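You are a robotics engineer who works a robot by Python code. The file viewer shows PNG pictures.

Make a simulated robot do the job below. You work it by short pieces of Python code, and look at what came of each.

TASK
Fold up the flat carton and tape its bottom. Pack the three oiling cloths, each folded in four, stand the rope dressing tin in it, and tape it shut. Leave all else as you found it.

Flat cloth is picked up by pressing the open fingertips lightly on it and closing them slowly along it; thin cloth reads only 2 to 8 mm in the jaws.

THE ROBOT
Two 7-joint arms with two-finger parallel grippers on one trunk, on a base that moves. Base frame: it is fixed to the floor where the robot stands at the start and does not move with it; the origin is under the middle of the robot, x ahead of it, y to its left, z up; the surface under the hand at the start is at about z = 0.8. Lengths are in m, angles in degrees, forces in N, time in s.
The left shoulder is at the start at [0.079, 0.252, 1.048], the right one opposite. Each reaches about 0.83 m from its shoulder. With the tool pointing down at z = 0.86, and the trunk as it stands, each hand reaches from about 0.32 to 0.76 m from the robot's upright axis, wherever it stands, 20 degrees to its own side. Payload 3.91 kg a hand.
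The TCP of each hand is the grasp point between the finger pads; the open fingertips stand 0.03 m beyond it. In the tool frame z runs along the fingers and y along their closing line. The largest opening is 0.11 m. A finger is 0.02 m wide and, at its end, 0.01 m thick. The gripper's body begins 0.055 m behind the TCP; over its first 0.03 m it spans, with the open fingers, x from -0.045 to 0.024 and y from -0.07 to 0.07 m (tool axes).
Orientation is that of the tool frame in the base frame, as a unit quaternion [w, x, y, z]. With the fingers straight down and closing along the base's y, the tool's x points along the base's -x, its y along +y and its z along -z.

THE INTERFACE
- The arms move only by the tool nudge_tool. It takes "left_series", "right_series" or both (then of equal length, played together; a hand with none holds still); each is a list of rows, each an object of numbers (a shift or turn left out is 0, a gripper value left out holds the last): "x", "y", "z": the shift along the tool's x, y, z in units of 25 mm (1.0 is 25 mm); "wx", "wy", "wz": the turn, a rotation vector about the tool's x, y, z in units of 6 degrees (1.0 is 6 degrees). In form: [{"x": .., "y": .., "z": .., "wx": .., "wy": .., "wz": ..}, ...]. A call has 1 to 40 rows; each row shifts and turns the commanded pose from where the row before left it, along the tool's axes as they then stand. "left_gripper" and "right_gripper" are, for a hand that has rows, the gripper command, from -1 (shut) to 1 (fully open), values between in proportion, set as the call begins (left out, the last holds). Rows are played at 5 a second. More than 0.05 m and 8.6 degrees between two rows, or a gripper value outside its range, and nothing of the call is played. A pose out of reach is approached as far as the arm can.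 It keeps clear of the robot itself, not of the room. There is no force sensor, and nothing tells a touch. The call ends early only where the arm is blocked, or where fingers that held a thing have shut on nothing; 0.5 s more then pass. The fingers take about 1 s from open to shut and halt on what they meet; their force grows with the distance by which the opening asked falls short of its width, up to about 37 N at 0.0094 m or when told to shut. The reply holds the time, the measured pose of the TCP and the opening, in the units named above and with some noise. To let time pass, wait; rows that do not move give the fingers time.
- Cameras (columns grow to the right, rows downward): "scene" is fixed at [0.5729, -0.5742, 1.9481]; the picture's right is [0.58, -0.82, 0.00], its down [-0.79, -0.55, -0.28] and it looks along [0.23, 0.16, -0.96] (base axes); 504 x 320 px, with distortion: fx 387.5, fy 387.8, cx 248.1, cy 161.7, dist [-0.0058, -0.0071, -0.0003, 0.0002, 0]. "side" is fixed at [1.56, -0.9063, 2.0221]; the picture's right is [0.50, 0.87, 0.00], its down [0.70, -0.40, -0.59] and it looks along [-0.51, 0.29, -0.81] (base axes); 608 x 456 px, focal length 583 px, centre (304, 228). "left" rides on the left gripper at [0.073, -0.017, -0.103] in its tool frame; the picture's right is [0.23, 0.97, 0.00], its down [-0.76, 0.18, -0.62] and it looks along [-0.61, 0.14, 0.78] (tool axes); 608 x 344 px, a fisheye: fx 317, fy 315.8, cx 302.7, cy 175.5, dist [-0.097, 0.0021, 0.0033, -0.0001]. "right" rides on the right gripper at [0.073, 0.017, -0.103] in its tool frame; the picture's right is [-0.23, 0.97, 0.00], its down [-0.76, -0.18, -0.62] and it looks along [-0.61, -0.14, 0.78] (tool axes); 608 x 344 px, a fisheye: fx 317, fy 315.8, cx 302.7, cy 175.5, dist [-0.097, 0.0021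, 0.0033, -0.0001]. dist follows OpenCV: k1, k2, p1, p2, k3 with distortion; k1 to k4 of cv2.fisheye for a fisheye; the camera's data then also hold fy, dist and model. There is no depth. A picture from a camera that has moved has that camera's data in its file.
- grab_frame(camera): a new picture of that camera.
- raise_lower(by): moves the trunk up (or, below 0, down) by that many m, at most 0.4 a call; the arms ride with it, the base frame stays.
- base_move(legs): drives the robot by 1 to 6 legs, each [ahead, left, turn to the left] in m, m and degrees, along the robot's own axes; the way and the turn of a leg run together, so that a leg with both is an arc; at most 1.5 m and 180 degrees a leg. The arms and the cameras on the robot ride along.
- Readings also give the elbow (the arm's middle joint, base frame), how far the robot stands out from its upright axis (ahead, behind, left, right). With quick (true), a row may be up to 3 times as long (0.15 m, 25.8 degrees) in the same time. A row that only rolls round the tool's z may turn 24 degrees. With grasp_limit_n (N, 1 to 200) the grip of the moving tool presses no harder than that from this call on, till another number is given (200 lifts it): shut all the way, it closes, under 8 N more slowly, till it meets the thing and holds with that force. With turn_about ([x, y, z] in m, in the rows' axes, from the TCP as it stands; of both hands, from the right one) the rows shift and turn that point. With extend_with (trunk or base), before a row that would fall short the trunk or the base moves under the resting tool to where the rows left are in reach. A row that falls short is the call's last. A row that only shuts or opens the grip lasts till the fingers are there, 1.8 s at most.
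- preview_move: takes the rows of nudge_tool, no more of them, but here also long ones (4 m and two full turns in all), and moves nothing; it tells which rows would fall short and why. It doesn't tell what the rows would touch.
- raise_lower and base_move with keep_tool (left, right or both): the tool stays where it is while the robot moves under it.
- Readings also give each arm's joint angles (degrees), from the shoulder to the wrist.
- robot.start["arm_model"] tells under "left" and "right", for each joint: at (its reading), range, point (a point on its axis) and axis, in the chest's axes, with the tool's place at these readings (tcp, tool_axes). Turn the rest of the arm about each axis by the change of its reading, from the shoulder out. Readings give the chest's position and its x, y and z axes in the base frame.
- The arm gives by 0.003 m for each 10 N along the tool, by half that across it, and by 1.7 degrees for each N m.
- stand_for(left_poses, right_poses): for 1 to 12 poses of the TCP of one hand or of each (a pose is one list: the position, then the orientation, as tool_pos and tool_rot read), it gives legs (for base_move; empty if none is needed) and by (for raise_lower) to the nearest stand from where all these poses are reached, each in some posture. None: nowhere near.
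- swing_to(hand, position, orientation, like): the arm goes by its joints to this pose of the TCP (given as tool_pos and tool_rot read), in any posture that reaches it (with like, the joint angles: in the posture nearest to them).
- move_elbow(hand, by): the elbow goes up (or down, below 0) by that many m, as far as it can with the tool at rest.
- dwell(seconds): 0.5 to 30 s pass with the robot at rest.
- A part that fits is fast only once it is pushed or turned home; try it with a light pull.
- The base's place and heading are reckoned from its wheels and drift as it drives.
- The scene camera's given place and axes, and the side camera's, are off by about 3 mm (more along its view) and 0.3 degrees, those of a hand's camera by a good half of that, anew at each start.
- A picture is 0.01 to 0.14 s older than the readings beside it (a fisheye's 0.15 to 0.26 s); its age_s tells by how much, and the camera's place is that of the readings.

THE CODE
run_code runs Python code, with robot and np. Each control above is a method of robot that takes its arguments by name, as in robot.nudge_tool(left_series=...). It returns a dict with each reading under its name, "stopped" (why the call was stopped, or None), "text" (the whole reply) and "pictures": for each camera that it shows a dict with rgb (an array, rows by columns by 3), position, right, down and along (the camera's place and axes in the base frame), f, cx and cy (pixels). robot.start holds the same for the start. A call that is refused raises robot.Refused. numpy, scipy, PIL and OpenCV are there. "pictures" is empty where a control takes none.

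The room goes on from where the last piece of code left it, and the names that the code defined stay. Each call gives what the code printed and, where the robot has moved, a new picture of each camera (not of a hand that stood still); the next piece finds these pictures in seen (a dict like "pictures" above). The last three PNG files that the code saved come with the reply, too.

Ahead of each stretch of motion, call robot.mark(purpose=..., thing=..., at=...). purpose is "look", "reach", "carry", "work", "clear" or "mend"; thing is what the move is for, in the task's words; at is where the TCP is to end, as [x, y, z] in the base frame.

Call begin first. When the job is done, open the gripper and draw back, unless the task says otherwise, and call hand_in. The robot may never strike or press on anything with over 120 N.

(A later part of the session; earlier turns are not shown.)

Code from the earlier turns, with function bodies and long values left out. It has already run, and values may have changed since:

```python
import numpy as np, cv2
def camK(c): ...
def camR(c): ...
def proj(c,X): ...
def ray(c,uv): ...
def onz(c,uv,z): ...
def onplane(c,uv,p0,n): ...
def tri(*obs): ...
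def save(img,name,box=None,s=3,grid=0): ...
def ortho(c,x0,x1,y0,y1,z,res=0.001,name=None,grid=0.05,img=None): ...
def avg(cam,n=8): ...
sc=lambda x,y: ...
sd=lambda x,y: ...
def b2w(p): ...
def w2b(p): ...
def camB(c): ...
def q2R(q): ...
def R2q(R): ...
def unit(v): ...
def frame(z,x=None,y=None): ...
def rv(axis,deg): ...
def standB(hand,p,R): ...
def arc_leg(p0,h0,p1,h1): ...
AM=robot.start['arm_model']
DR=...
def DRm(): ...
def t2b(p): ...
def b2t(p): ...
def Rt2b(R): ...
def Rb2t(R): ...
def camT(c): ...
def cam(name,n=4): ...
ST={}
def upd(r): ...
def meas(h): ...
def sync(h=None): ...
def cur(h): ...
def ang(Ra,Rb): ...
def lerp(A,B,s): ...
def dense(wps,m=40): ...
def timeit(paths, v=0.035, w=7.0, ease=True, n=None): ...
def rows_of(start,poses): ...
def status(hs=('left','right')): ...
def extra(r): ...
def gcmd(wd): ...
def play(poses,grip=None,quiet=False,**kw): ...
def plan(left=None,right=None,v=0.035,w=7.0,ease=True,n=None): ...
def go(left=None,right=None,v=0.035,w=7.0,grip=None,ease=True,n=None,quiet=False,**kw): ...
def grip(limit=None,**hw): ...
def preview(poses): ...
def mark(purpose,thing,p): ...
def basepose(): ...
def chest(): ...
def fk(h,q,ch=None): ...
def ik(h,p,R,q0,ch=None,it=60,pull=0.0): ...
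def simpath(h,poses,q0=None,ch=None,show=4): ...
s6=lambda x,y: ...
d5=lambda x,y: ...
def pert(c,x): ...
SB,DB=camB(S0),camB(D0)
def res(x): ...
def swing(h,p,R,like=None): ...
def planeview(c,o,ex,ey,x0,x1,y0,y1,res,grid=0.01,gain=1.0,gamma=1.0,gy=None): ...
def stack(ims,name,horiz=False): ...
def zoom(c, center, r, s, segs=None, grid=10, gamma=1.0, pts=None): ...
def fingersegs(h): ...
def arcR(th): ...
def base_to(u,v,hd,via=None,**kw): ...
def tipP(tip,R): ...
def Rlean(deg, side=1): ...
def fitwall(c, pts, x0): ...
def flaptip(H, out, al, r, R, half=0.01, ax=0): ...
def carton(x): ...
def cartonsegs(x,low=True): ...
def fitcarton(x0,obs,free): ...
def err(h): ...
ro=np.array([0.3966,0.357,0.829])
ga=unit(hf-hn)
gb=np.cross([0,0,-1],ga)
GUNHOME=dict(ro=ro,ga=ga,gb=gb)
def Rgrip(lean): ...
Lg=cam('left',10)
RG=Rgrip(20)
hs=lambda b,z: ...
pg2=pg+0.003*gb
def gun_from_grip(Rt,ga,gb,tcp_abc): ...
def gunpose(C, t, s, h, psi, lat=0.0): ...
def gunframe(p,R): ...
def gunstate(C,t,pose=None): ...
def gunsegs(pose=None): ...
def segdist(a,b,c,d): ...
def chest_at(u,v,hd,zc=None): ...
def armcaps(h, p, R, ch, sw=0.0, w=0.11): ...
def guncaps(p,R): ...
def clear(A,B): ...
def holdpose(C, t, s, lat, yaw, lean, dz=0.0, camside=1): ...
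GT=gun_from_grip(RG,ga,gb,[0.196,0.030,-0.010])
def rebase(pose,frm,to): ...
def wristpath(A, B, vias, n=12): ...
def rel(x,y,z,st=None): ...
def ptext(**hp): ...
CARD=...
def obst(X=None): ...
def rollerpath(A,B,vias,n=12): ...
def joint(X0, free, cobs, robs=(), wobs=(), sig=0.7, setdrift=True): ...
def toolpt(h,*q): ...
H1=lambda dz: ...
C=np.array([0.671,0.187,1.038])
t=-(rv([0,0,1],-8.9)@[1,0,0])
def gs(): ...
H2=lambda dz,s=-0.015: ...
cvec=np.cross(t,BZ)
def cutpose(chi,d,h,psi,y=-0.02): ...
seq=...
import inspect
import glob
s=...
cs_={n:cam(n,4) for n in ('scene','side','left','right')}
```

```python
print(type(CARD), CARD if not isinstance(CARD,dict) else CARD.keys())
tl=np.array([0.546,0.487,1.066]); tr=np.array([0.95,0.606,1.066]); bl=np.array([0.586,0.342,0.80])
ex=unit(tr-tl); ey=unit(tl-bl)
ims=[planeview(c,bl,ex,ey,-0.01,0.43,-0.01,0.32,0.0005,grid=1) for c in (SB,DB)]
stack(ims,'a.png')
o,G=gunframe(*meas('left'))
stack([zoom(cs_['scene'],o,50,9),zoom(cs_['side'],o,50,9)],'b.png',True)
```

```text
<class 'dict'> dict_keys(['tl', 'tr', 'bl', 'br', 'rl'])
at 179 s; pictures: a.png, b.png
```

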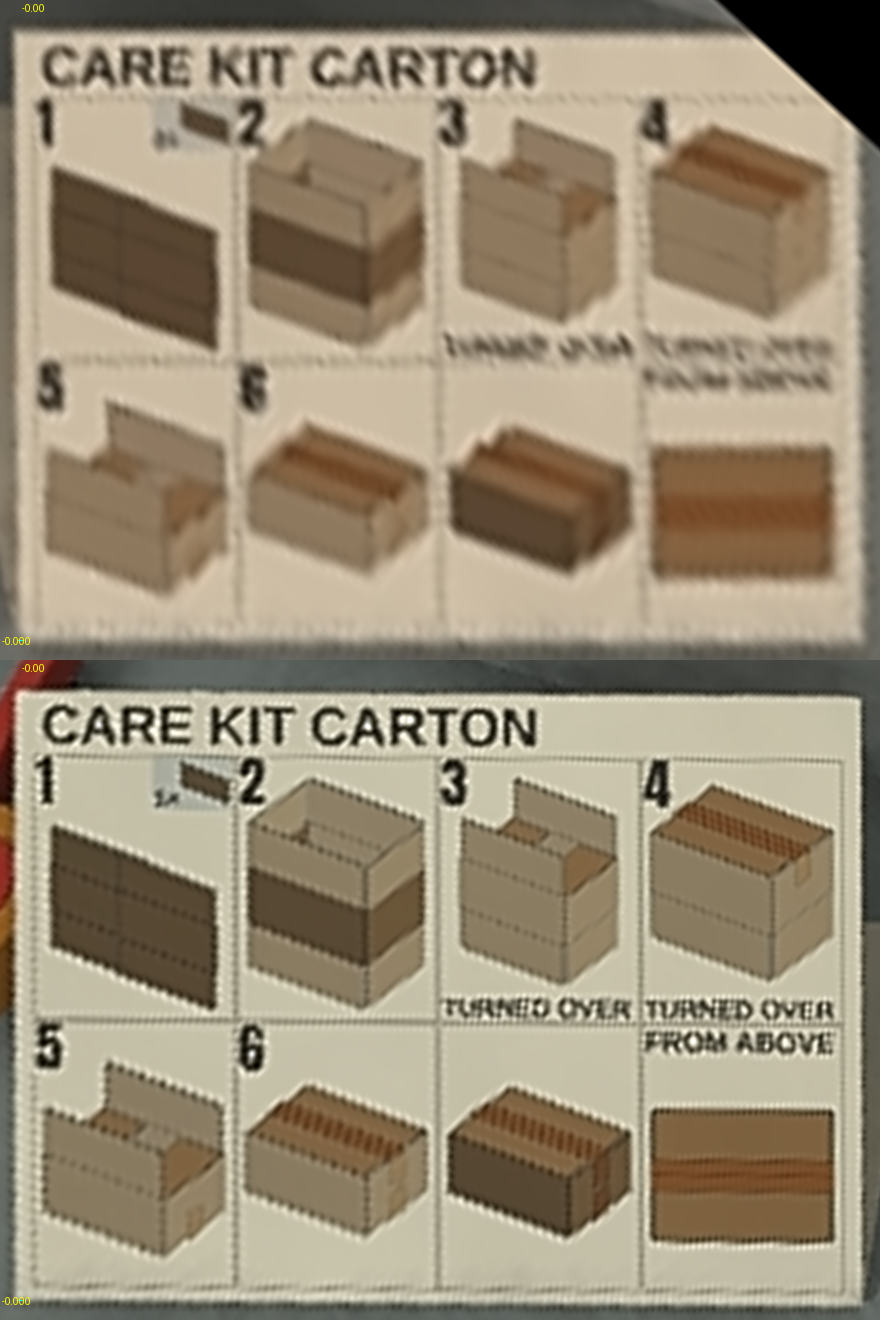

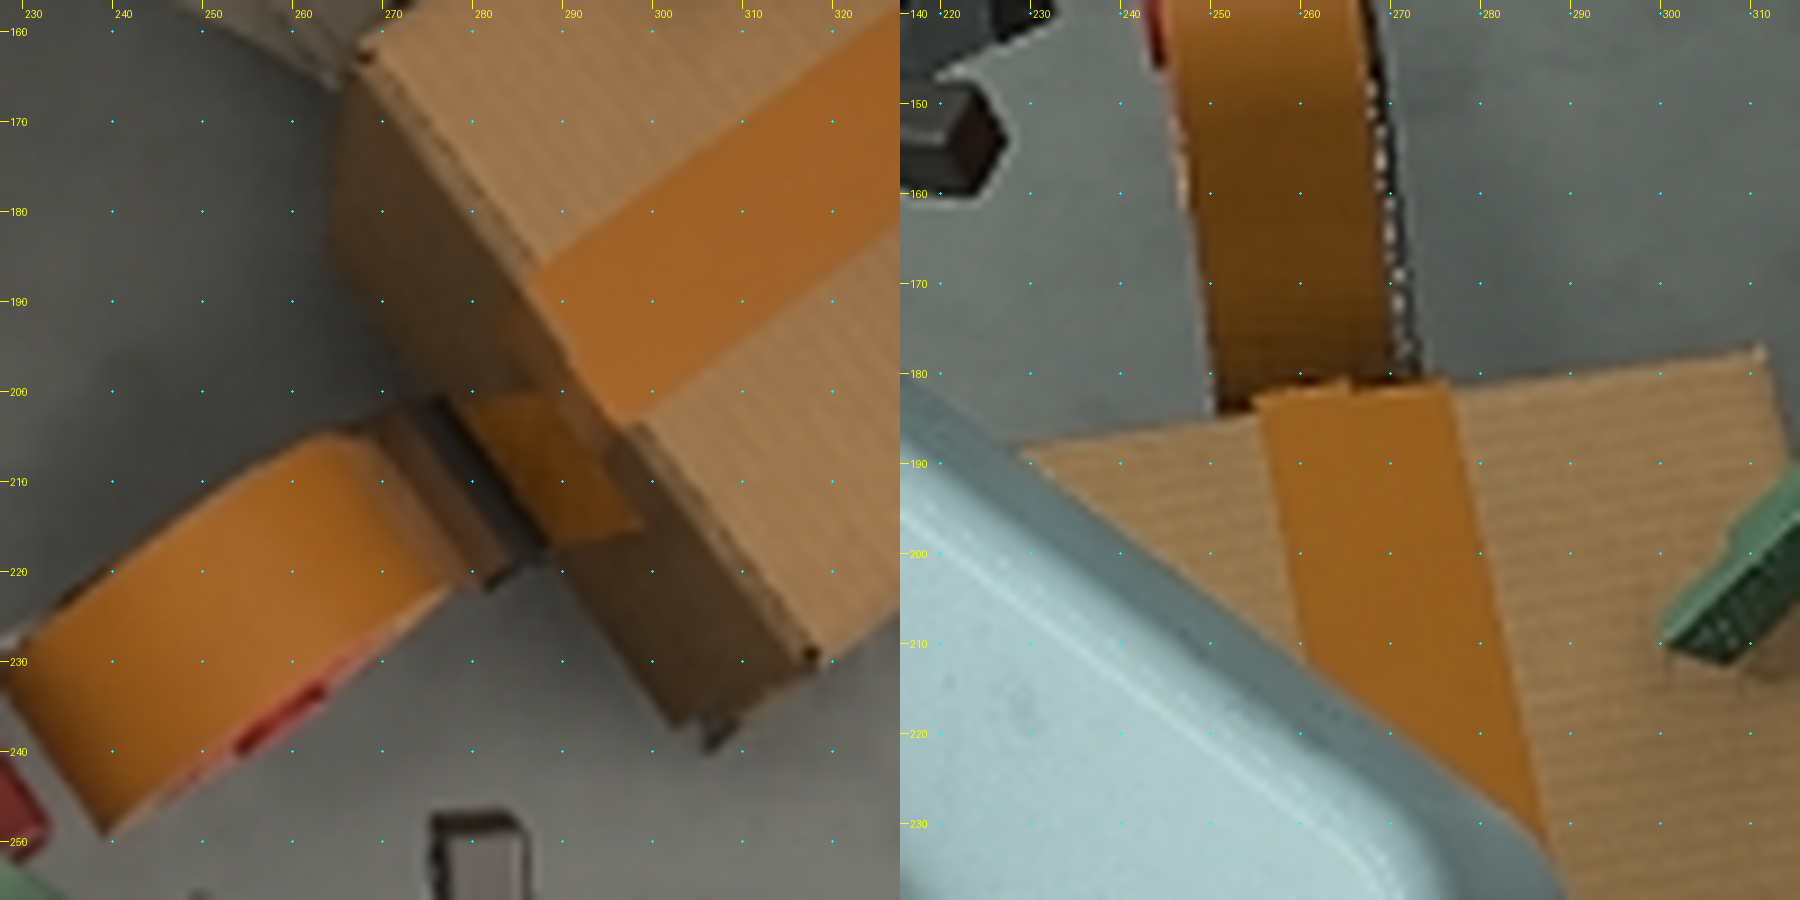

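```python
def iscam(x): return isinstance(x,dict) and 'rgb' in x and 'position' in x
for k,v in list(globals().items()):
    if iscam(v): print(k,v.get('model'),np.round(v['position'],3),np.round(v['along'],2))
    elif isinstance(v,dict) and v and all(iscam(q) for q in v.values()): print(k,{a:np.round(b['position'],2) for a,b in v.items()})
print(sorted(glob.glob('*.png')))
```

```text
seen {'scene': array([ 0.57, -0.57,  1.95]), 'right': array([ 0.97, -0.4 ,  1.11]), 'left': array([ 0.61, -0.6 ,  1.04]), 'side': array([ 1.56, -0.91,  2.02])}
P {'scene': array([ 0.57, -0.57,  1.95]), 'right': array([ 0.36, -0.3 ,  1.08]), 'left': array([0.44, 0.12, 1.04]), 'side': array([ 1.56, -0.91,  2.02])}
S0 radial [ 0.573 -0.574  1.948] [ 0.23  0.16 -0.96]
D0 None [ 1.56  -0.906  2.022] [-0.51  0.29 -0.81]
L0 fisheye [0.445 0.12  1.039] [ 0.61  0.14 -0.78]
Lc fisheye [0.897 0.068 1.086] [0.36 0.47 0.8 ]
Rc fisheye [0.736 0.386 1.106] [-0.29 -0.93 -0.23]
SB radial [0.327 0.151 1.948] [ 0.19  0.2  -0.96]
DB None [1.359 0.012 2.022] [-0.56  0.19 -0.81]
S radial [0.327 0.151 1.948] [ 0.19  0.2  -0.96]
D None [1.359 0.012 2.022] [-0.56  0.19 -0.81]
Rc1 fisheye [0.83  0.126 1.116] [-0.74  0.14 -0.66]
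Lg fisheye [0.455 0.33  1.049] [-0.31  0.54 -0.78]
L1 fisheye [0.418 0.46  0.911] [-0.38  0.76 -0.52]
L2 fisheye [0.418 0.46  0.971] [-0.38  0.76 -0.52]
S1 radial [0.327 0.151 1.948] [ 0.19  0.2  -0.96]
cs_ {'scene': array([0.33, 0.15, 1.95]), 'side': array([1.36, 0.01, 2.02]), 'left': array([0.41, 0.15, 1.04]), 'right': array([0.74, 0.39, 1.11])}
['a.png', 'b.png', 'c.png']
at 179 s; pictures: none, as the robot has not moved
```

```python
stack([save(Lg['rgb'],None,None,2.5)],'a.png')
ro3=np.array(ro); ga3=np.array([ga[0],ga[1],0]); gb3=np.array([gb[0],gb[1],0])
stack([planeview(c,ro3+[0,0,0.02],ga3,gb3,-0.06,0.32,-0.06,0.14,0.0003,grid=0.02,gamma=0.7) for c in (SB,DB,Lg)],'b.png')
```

```text
at 179 s; pictures: a.png
```

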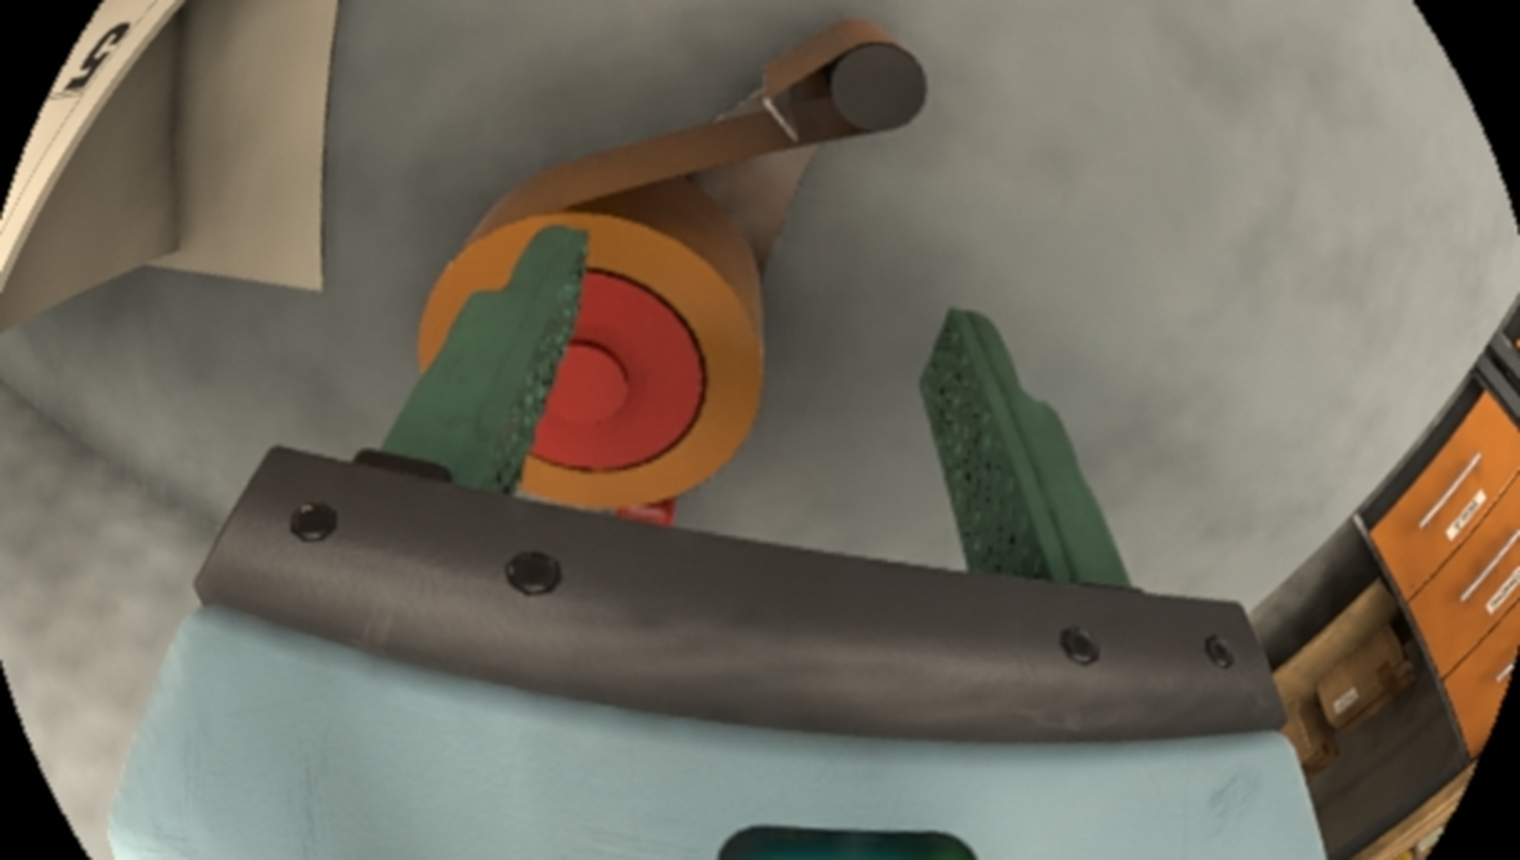

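```python
print(seq)
pg=cutpose(0,0.04,-0.068,20,0); pr=H2(0.02)
mark('mend','tape gun: cut the tape',pg[0])
go(left=[pg],right=[pr],v=0.015)
gs()
```

```text
[(array([0.3129, 0.233 , 1.0652]), array([[ 0.9253, -0.3379, -0.1721],
       [ 0.2013,  0.0529,  0.9781],
       [-0.3214, -0.9397,  0.117 ]])), (array([0.3478, 0.2892, 1.0737]), array([[ 0.8857, -0.3768,  0.2712],
       [-0.1831,  0.2532,  0.9499],
       [-0.4266, -0.891 ,  0.1553]])), (array([0.4081, 0.3119, 1.0923]), array([[ 0.6753, -0.318 ,  0.6654],
       [-0.4574,  0.5272,  0.7162],
       [-0.5785, -0.788 ,  0.2106]])), (array([0.4619, 0.2898, 1.1109]), array([[ 0.4292, -0.1246,  0.8946],
       [-0.5172,  0.7781,  0.3565],
       [-0.7405, -0.6157,  0.2695]])), (array([0.4849, 0.2518, 1.1233]), array([[ 0.2918,  0.1089,  0.9503],
       [-0.4353,  0.8997,  0.0306],
       [-0.8517, -0.4226,  0.31  ]])), (array([0.4766, 0.1839, 1.1239]), array([[ 0.3297,  0.1197,  0.9365],
       [-0.1224,  0.989 , -0.0833],
       [-0.9361, -0.0872,  0.3407]]))]
left p [0.3135 0.234  1.0658] z [-0.176  0.977  0.119] x [ 0.925  0.205 -0.319] err mm [0.6 1.1 0.6] deg 0.3 w 0.0217 q [75.0, 20.2, -46.1, 28.9, -14.4, 32.8, 134.4] elb [ 0.56 -0.17  1.11]
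right p [0.6994 0.2698 1.0878] z [-0.096 -0.608 -0.788] x [ 0.123  0.778 -0.616] err mm [ 0.2 -0.3  0. ] deg 0.1 w 0.1094 q [94.1, 8.4, -65.0, 43.5, 105.1, -102.8, -91.2] elb [1.   0.27 1.2 ]
gun s,h,lat [ 0.1865 -0.0672  0.002 ] psi 19.9 | err mm [-0.5  0.8  2. ] dpsi -0.07 roll 0.2 yaw 0.2 w 0.0217 | right err [ 0.2 -0.3  0. ]
at 181 s; pictures: scene, right, left, side
```

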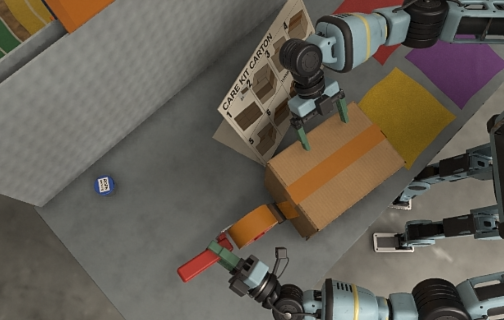

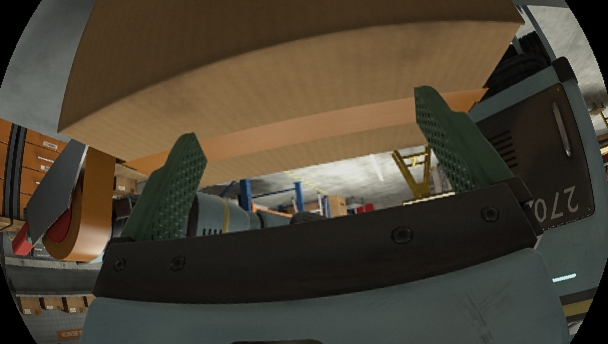

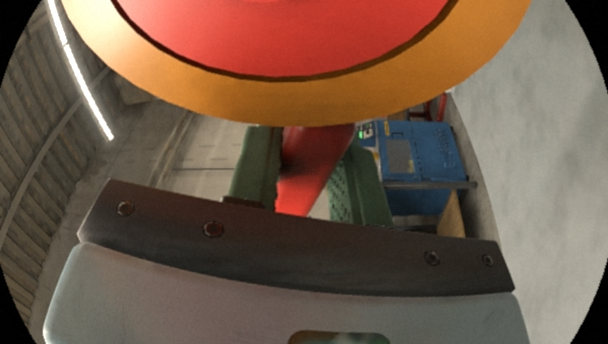

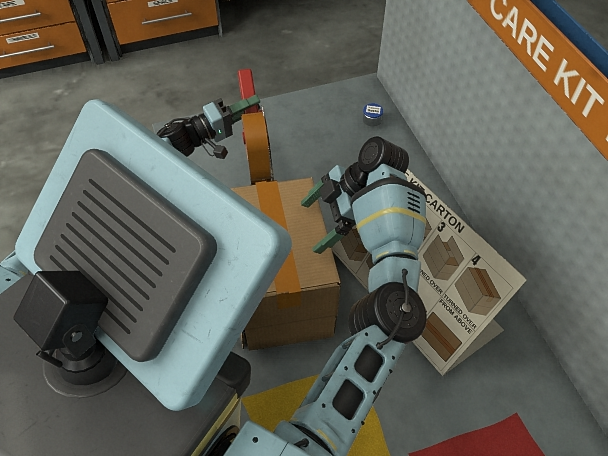

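```python
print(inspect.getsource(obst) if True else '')
print(ST['stands out'])
p0,h0=basepose()
for tgt in ((0.75,-0.22,105),(0.72,-0.22,102)):
    ql=np.array(ST['left_joint angles']); qr=np.array(ST['right_joint angles'])
    for k in np.linspace(0,1,6):
        u,v=p0*(1-k)+np.array(tgt[:2])*k; hd=h0*(1-k)+tgt[2]*k; ch=chest_at(u,v,hd)
        ql,el=ik('left',*cur('left'),ql,ch,pull=0.1); qr,er=ik('right',*cur('right'),qr,ch,pull=0.1)
        print('%.2f %.2f %.0f'%(u,v,hd),ql.round(0),'%.4f'%el,qr.round(0),'%.4f'%er,fk('left',ql,ch)[2][3].round(2),fk('right',qr,ch)[2][3].round(2))
    P_=plan(left=seq)['left']
    simpath('left',P_,ql,ch,show=3)
print(AM['left']['range'])
```

```text
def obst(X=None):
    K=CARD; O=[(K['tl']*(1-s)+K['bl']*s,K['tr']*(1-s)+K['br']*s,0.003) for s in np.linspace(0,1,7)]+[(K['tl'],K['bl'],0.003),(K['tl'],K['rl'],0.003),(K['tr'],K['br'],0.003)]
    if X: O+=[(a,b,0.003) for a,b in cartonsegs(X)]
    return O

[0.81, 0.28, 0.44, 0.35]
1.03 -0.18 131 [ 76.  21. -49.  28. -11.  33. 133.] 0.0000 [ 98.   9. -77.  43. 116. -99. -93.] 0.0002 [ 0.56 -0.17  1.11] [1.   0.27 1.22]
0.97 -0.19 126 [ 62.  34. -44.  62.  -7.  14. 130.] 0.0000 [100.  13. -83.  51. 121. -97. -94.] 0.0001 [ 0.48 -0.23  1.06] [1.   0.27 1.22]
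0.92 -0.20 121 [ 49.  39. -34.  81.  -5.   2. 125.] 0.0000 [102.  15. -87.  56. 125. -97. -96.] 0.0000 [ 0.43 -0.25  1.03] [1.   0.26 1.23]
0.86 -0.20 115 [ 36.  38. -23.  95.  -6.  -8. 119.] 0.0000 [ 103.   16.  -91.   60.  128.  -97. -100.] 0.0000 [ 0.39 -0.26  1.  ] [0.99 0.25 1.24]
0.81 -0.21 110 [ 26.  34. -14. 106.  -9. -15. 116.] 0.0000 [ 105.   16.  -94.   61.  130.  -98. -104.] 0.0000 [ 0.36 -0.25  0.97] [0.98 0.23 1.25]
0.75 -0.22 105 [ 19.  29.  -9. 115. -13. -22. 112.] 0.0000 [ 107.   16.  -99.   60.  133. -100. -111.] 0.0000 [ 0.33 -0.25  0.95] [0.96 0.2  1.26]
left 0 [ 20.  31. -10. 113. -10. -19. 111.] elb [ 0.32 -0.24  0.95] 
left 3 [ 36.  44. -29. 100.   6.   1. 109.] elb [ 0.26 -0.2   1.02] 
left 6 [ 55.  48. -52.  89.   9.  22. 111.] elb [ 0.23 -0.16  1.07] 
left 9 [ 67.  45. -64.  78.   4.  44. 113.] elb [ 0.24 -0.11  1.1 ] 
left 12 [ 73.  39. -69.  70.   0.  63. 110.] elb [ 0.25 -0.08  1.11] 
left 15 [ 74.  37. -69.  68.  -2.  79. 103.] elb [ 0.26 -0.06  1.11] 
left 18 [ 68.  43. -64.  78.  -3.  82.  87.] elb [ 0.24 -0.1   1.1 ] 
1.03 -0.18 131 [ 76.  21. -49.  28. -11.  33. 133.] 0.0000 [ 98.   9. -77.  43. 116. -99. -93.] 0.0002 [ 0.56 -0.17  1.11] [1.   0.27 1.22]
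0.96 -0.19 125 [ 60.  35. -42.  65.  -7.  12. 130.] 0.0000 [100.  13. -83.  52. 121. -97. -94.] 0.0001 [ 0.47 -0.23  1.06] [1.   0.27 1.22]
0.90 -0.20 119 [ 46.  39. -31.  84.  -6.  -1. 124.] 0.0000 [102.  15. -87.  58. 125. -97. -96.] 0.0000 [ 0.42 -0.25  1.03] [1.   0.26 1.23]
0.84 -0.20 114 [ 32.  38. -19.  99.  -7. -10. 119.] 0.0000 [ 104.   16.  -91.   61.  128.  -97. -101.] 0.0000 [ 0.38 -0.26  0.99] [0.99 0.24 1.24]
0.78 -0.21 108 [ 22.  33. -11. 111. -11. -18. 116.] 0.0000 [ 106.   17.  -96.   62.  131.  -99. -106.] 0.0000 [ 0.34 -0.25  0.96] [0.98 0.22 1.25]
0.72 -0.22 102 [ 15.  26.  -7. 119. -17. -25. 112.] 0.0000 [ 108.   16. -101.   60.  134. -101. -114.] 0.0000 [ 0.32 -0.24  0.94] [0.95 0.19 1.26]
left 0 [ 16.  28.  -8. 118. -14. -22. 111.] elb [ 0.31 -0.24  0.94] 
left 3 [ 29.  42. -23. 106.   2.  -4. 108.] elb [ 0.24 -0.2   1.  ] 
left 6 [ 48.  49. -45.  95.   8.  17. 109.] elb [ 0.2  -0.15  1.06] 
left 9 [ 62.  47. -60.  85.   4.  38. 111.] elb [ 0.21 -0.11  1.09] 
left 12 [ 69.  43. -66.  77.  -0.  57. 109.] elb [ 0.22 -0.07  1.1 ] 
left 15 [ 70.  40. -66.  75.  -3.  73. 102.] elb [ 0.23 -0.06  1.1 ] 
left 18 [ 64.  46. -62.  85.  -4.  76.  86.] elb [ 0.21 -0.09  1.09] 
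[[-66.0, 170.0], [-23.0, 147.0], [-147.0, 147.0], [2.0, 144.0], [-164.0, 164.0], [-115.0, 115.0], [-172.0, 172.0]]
at 181 s; pictures: none, as the robot has not moved
```

```python
Spre=cam('scene',6); Rpre=cam('right',4); Dpre=cam('side',4); prePose={h:meas(h) for h in('left','right')}
mark('mend','tape gun: cut the tape',cur('left')[0])
base_to(0.75,-0.22,104,keep_tool='both')
gs()
```

```text
base (array([ 0.7547, -0.2205]), np.float64(103.44176512534032)) [0.66, 0.28, 0.52, 0.38]
left p [0.3233 0.2411 1.0651] z [-0.158  0.981  0.116] x [ 0.928  0.188 -0.322] err mm [0. 0. 0.] deg 0.0 w 0.0217 q [18.8, 35.2, -12.6, 115.2, -24.3, -24.0, 128.5] elb [ 0.31 -0.24  0.97]
right p [0.7102 0.2725 1.0864] z [-0.103 -0.605 -0.789] x [ 0.137  0.778 -0.614] err mm [0. 0. 0.] deg 0.0 w 0.1094 q [92.3, 12.8, -67.9, 58.9, 108.1, -113.9, -102.9] elb [0.96 0.19 1.19]
gun s,h,lat [ 0.1779 -0.0682  0.007 ] psi 20.0 | err mm [0. 0. 0.] dpsi 0.00 roll -0.0 yaw -0.8 w 0.0217 | right err [0. 0. 0.]
at 187 s; pictures: scene, right, left, side
```

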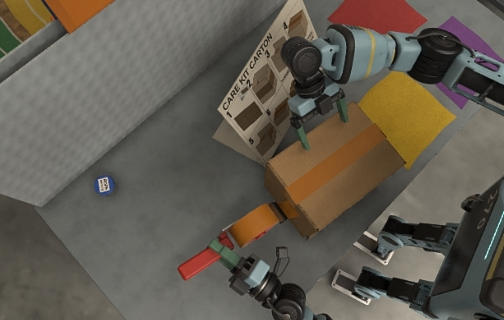

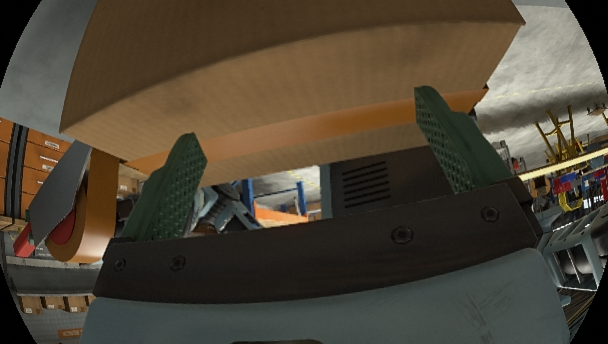

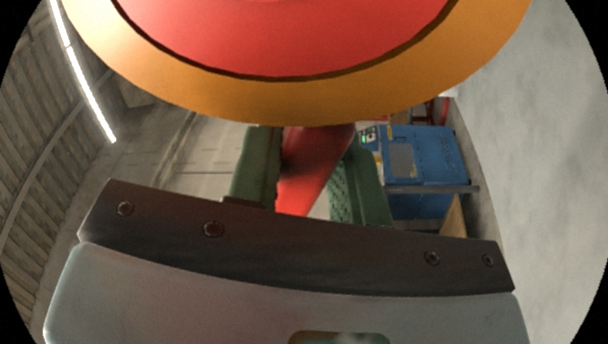

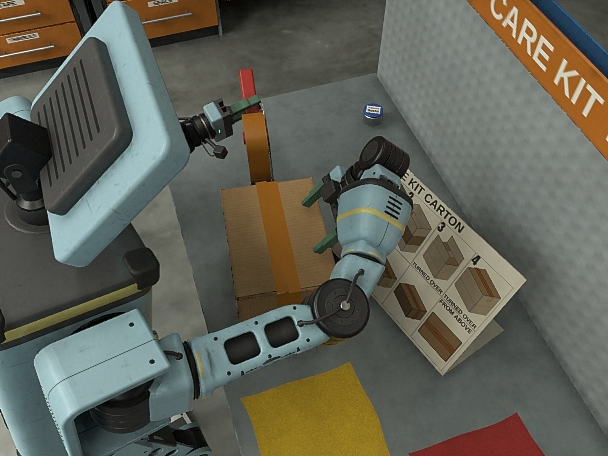

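```python
def shift(c0,c1,P3,r=14):
    uv=proj(c0,P3)[0]; x,y=int(round(uv[0])),int(round(uv[1])); k=4
    A=cv2.resize(np.float32(c0['rgb'][y-r:y+r,x-r:x+r]),None,fx=k,fy=k,interpolation=cv2.INTER_CUBIC)
    m=8; B=cv2.resize(np.float32(c1['rgb'][y-r-m:y+r+m,x-r-m:x+r+m]),None,fx=k,fy=k,interpolation=cv2.INTER_CUBIC)
    M=cv2.matchTemplate(B,A,cv2.TM_SQDIFF); j,i=np.unravel_index(M.argmin(),M.shape)
    d=np.array([i/k-m,j/k-m]); return d,onz(c1,uv+d,P3[2])-P3
S=cam('scene',6); D=cam('side',4)
o,G=gunframe(*prePose['left']); A=[];B=[]
for nm,P3,h in(('handle',o+G@[0.27,0.03,0],'left'),('roll',o+G@[0.106,0.08,0],'left'),('rf',prePose['right'][0]+prePose['right'][1]@[0,0.06,-0.03],'right'),('rf2',prePose['right'][0]+prePose['right'][1]@[0,-0.06,-0.03],'right')):
    d,dd=shift(Spre,S,P3); p0,R0=prePose[h]; p1,R1=meas(h); told=p1+R1@R0.T@(P3-p0)
    print(nm,d,dd*1000,shift(Dpre,D,P3)[1]*1000,'told',(told-P3)*1000); A.append(told); B.append(P3+dd)
print('carton',shift(Spre,S,C+0.14*t-0.1*cvec,10),shift(Spre,S,C-0.14*t-0.1*cvec,10))
A=np.array(A)[:,:2];B=np.array(B)[:,:2]; a=A-A.mean(0); b=B-B.mean(0)
yw=np.degrees(np.arctan2((a[:,0]*b[:,1]-a[:,1]*b[:,0]).sum(),(a*b).sum())); print(yw,B.mean(0)-A.mean(0))
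```

```text
handle [ 0.5  -1.75] [3.2017 1.9051 0.    ] [0.7112 2.3655 0.    ] told [10.1886  8.3352 -0.6373]
roll [ 0.75 -0.75] [ 2.4146 -0.0296  0.    ] [-0.0568  0.0533  0.    ] told [ 9.6765  5.2589 -0.8807]
rf [ 0.  -0.5] [1.0449 0.8121 0.    ] [  9.273  -19.7846   0.    ] told [10.8093  1.6993 -1.2314]
rf2 [ 0.   -0.75] [1.4105 1.2264 0.    ] [0.4666 1.4914 0.    ] told [11.1192  3.568  -1.4747]
carton (array([-5., -8.]), array([0.0052, 0.0208, 0.    ])) (array([-0.25,  1.  ]), array([-0.0023, -0.0013,  0.    ]))
0.6631086147134235 [-0.0084 -0.0037]
at 187 s; pictures: none, as the robot has not moved
```

```python
def adddrift(yw,about,dxy):
    Q=rv([0,0,1],yw); b=np.array([about[0],about[1],0.]); o=b+np.array([dxy[0],dxy[1],0])-Q@b
    DR['yaw']+=yw; DR['t']=Q@DR['t']+o
adddrift(yw,A.mean(0),B.mean(0)-A.mean(0)); gs(); print(basepose())
S=cam('scene',6)
stack([zoom(c,C+0.14*t-0.03*cvec-[0,0,0.05],55,7) for c in(Spre,S)],'a.png',True)
```

```text
gun s,h,lat [ 0.1851 -0.0682  0.0017] psi 20.0 | err mm [0. 0. 0.] dpsi 0.00 roll -0.0 yaw -0.2 w 0.0217 | right err [0. 0. 0.]
(array([ 0.7519, -0.2216]), np.float64(104.10487374005375))
at 187 s; pictures: a.png
```

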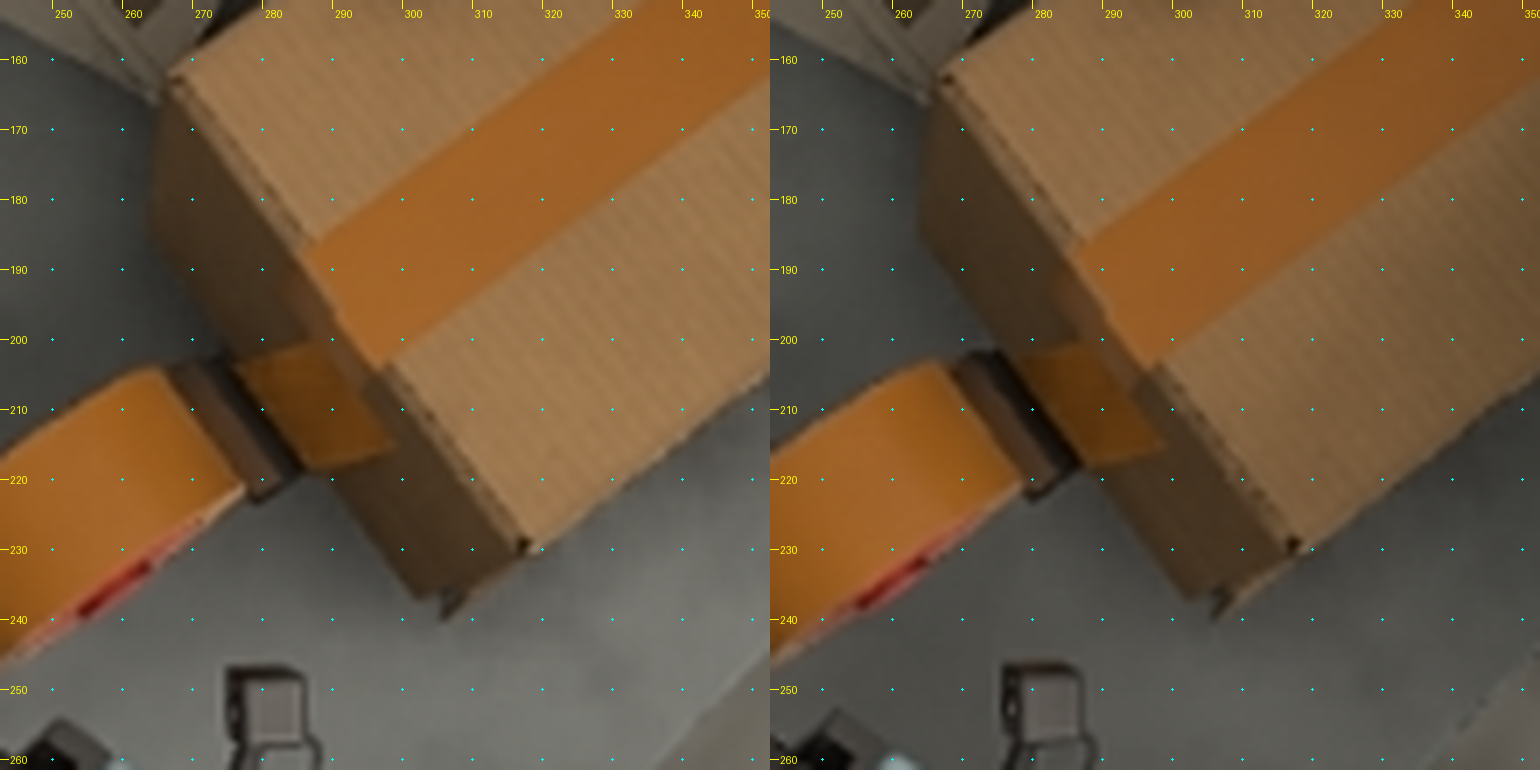

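```python
mark('mend','tape gun: cut the tape',cutpose(88,0.039,-0.115,85)[0])
go(right=[H2(-0.003)],v=0.012)
seq2=[cutpose(25,0.040,-0.08,27,-0.008),cutpose(50,0.040,-0.09,38,-0.015),cutpose(72,0.040,-0.10,52),cutpose(88,0.039,-0.105,65),cutpose(88,0.039,-0.115,85)]
P_=plan(left=seq2,w=6); preview(P_); print(len(P_['left']))
```

```text
right p [0.6996 0.27   1.0689] z [-0.097 -0.611 -0.786] x [ 0.12   0.776 -0.619] err mm [ 0.4 -0.1  4.1] deg 0.3 w 0.1094 q [93.5, 13.3, -74.3, 57.9, 111.8, -110.0, -105.9] elb [0.96 0.19 1.19]
every row is in reach
21
at 188 s; pictures: scene, right, side
```

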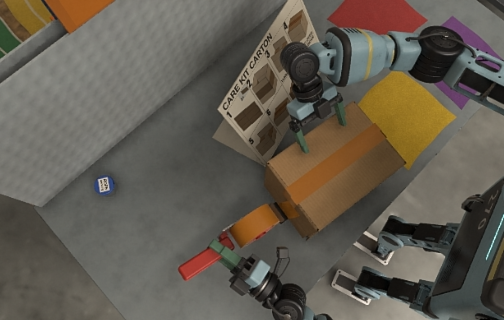

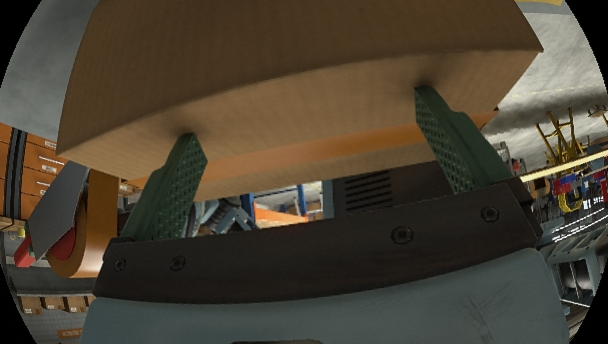

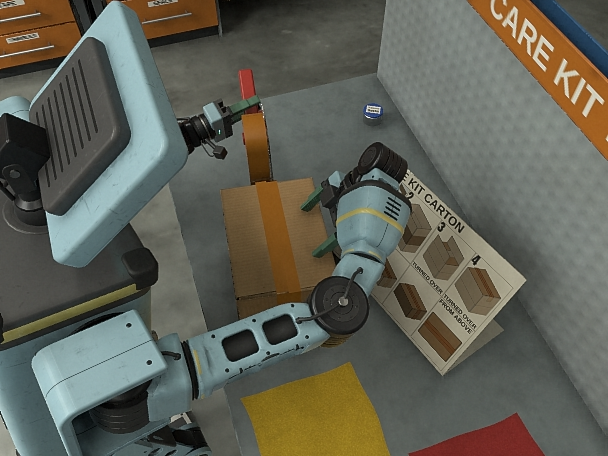

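```python
print(min(clear(guncaps(*q),obst()) for q in P_['left']))
play(P_); print(err('right'))
S=cam('scene',6)
stack([zoom(S,C+0.16*t-0.0*cvec-[0,0,0.05],60,8)],'a.png',True)
```

```text
0.17424967425747037
left p [0.4727 0.1848 1.1216] z [ 0.934 -0.085  0.346] x [ 0.335 -0.125 -0.934] err mm [0.1 0.3 0.7] deg 0.4 w 0.0217 q [53.9, 36.1, -38.1, 78.2, -20.7, 85.5, 100.5] elb [ 0.28 -0.11  1.04]
[ 0.3048 -0.1308  4.1031]
at 194 s; pictures: scene, left, side, a.png
```

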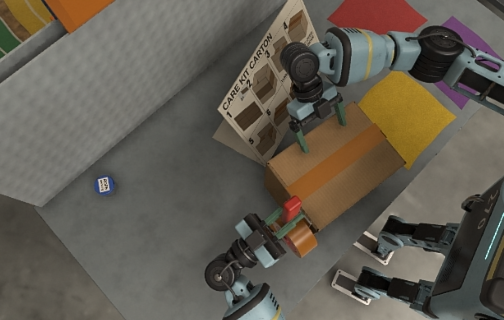

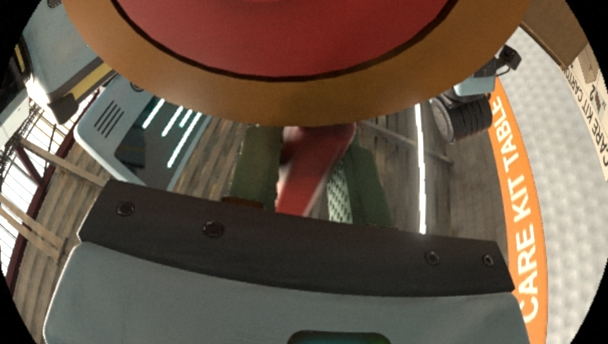

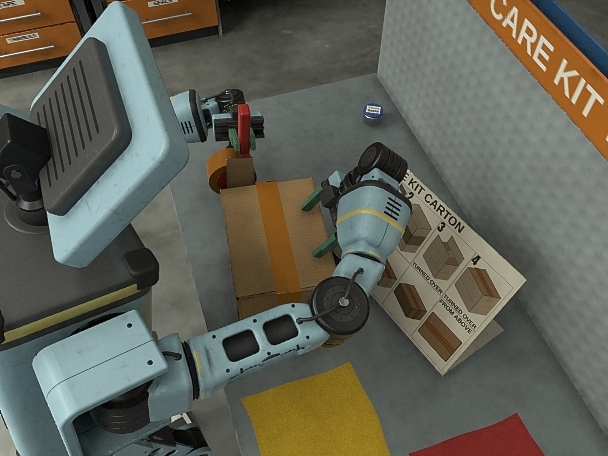

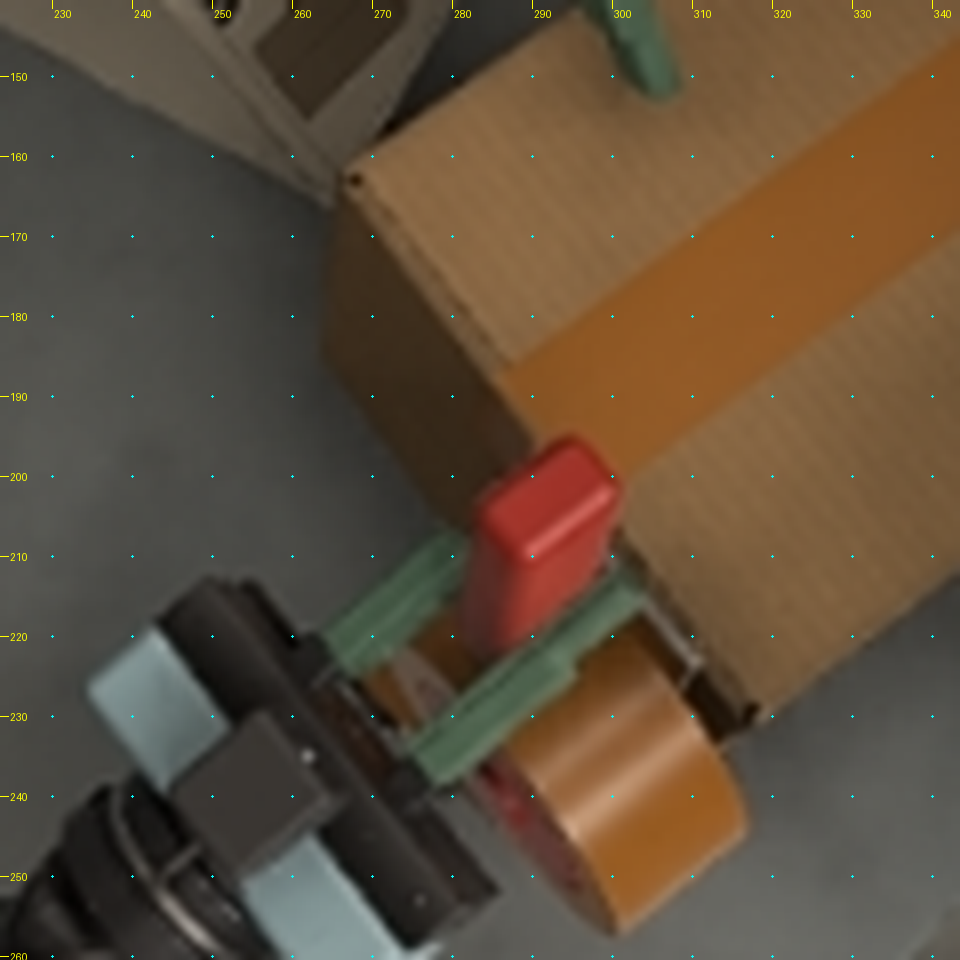

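```python
out=[cutpose(75,0.055,-0.105,62),cutpose(45,0.07,-0.092,36,-0.012),cutpose(20,0.075,-0.08,20,-0.005)]
mark('clear','tape gun',out[-1][0])
go(left=out,w=7.5)
S=cam('scene',6); D=cam('side',4)
stack([zoom(S,C+0.18*t-0.0*cvec-[0,0,0.05],60,8)],'a.png',True)
```

```text
left p [0.2932 0.2914 1.0553] z [0.173 0.978 0.116] x [ 0.937 -0.127 -0.326] err mm [-0.6 -0.3  2.1] deg 0.3 w 0.0217 q [35.1, 46.5, -26.3, 93.7, -9.4, 3.8, 131.1] elb [ 0.25 -0.2   1.03]
at 197 s; pictures: scene, left, side, a.png
```

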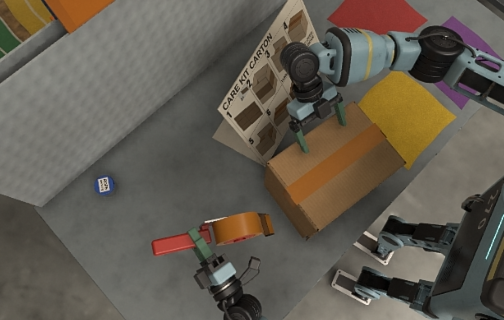

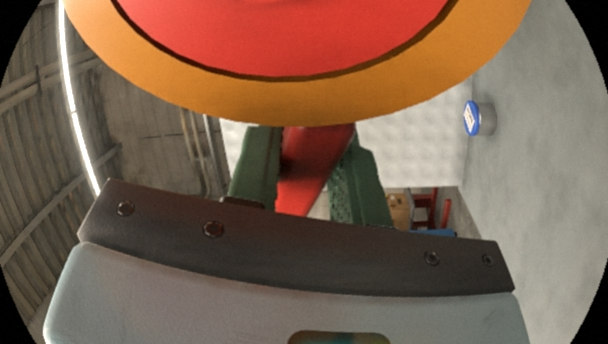

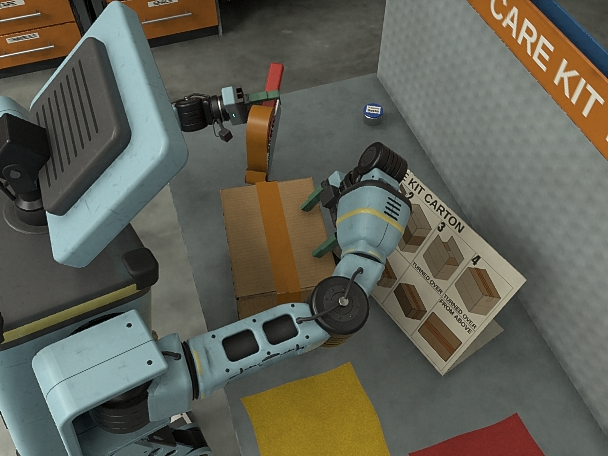

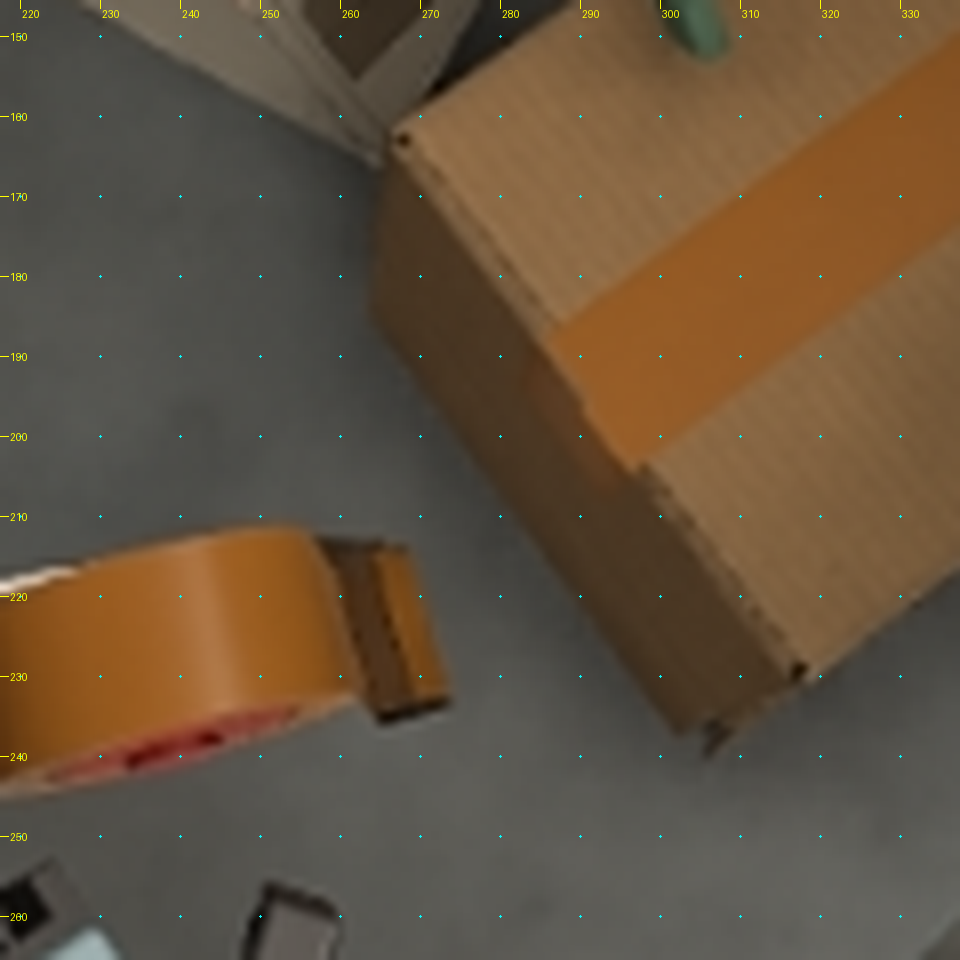

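```python
print(GUNHOME, RG, pg2, GT)
e1=-t; e2=cvec; Zv=np.array([0,0,1.])
def flippose(h,cen,yaw,rho,gap,lean=0.0):
    # cen: point on the axis through the fingertips; rho: roll (0 camera down, 90 camera far, 180 camera up)
    a=rv(Zv,yaw)@[1,0,0]; b=np.cross(Zv,a); sg=1 if h=='left' else -1
    x=-Zv*np.cos(np.radians(rho))+b*np.sin(np.radians(rho))
    R=frame(sg*a*np.cos(np.radians(lean))-x*np.sin(np.radians(lean)),x=x)
    return tipP(cen-sg*a*(0.1415+gap+0.01*abs(np.sin(np.radians(lean)))),R)
cen0=C-[0,0,0.10]
ch=chest_at(0.60,-0.26,81)
for h in('left','right'):
    for q0 in([40,30,-30,70,-10,80,90],[40,30,-30,70,150,-80,-90],[40,30,-30,70,-150,-80,-90],[40,30,-30,70,10,80,-90],[40,30,-30,70,-150,-80,90],[40,30,-30,70,150,-80,90]):
        q=np.array(q0,float); o=[]
        for rho in range(0,181,30):
            q,e=ik(h,*flippose(h,cen0,-8.9,rho,0),q,ch,pull=0.1); o.append((q.round(0),round(e,3)))
        print(h,o[0],o[3],o[-1],fk(h,q,ch)[2][3].round(2))
```

```text
{'ro': array([0.3966, 0.357 , 0.829 ]), 'ga': array([-0.2927,  0.9562,  0.    ]), 'gb': array([0.9562, 0.2927, 0.    ])} [[ 0.2751 -0.9562 -0.1001]
 [-0.8985 -0.2927  0.327 ]
 [-0.342   0.     -0.9397]] [0.3705 0.555  0.838 ] {'R': array([[-0.9397, -0.    ,  0.342 ],
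       [ 0.    , -1.    ,  0.    ],
       [ 0.342 , -0.    ,  0.9397]]), 'p': array([ 0.196,  0.03 , -0.01 ])}
left (array([ 40.,  40., -41.,  78., -39.,  69.,  80.]), np.float64(0.0)) (array([ 34.,  33., -26.,  78., -51.,  75.,  -3.]), np.float64(0.0)) (array([ 31.,  27., -16.,  78., -60.,  81., -90.]), np.float64(0.0)) [ 0.23 -0.05  0.96]
left (array([ 38.,  38., -36.,  78., 137., -71., -98.]), np.float64(0.0)) (array([  31.,    3.,   15.,   78.,   90., -106., -170.]), np.float64(0.015)) (array([  31.,    3.,   16.,   79.,   90., -106., -170.]), np.float64(0.485)) [ 0.35 -0.06  0.93]
left (array([  85.,   47., -117.,   78., -159.,  -63., -139.]), np.float64(0.0)) (array([  65.,   44.,  -84.,   66., -162.,  -76., -170.]), np.float64(0.293)) (array([  76.,   24.,  -90.,   29., -162., -113., -170.]), np.float64(0.675)) [0.29 0.1  1.1 ]
left (array([ 71.,  49., -95.,  78.,   4.,  61.,  52.]), np.float64(0.0)) (array([ 58.,  48., -74.,  78., -12.,  61., -27.]), np.float64(0.0)) (array([  46.,   44.,  -53.,   78.,  -28.,   65., -107.]), np.float64(0.0)) [ 0.17 -0.01  1.03]
left (array([ 105.,   34., -145.,   83., -125.,  -74.,  170.]), np.float64(0.218)) (array([  92.,   43., -130.,   78., -149.,  -66.,  125.]), np.float64(0.0)) (array([  92.,   43., -131.,   78., -148.,  -66.,   35.]), np.float64(0.0)) [0.19 0.08 1.17]
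left (array([  71.,   39., -101.,   56.,  162.,  -89.,  170.]), np.float64(0.379)) (array([ 47.,  45., -54.,  78., 153., -65., 163.]), np.float64(0.0)) (array([ 32.,  28., -18.,  78., 122., -80.,  90.]), np.float64(0.0)) [ 0.23 -0.05  0.96]
right (array([ 40.,  40., -41.,  78., -39.,  69.,  80.]), np.float64(0.0)) (array([ 34.,  33., -26.,  78., -51.,  76.,  -4.]), np.float64(0.0)) (array([ 32.,  27., -17.,  78., -60.,  81., -90.]), np.float64(0.0)) [ 1.01 -0.18  0.96]
right (array([ 38.,  38., -36.,  78., 137., -71., -98.]), np.float64(0.0)) (array([  31.,    3.,   15.,   78.,   90., -106., -170.]), np.float64(0.016)) (array([  31.,    3.,   15.,   79.,   90., -106., -170.]), np.float64(0.485)) [ 0.9  -0.15  0.93]
right (array([  85.,   46., -118.,   78., -159.,  -63., -139.]), np.float64(0.0)) (array([  66.,   44.,  -84.,   66., -162.,  -77., -170.]), np.float64(0.292)) (array([  76.,   24.,  -91.,   29., -162., -113., -170.]), np.float64(0.675)) [ 1.   -0.01  1.1 ]
right (array([ 72.,  49., -95.,  78.,   4.,  61.,  52.]), np.float64(0.0)) (array([ 58.,  48., -74.,  78., -12.,  62., -27.]), np.float64(0.0)) (array([  46.,   44.,  -53.,   78.,  -28.,   65., -107.]), np.float64(0.0)) [ 1.09 -0.16  1.03]
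right (array([ 105.,   33., -145.,   82., -125.,  -74.,  170.]), np.float64(0.219)) (array([  92.,   43., -131.,   78., -149.,  -66.,  125.]), np.float64(0.0)) (array([  92.,   43., -131.,   78., -149.,  -66.,   35.]), np.float64(0.0)) [ 1.1  -0.06  1.17]
right (array([  71.,   39., -101.,   55.,  162.,  -89.,  170.]), np.float64(0.379)) (array([ 47.,  44., -54.,  78., 153., -65., 163.]), np.float64(0.0)) (array([ 32.,  28., -18.,  78., 122., -80.,  90.]), np.float64(0.0)) [ 1.02 -0.18  0.97]
at 197 s; pictures: none, as the robot has not moved
```

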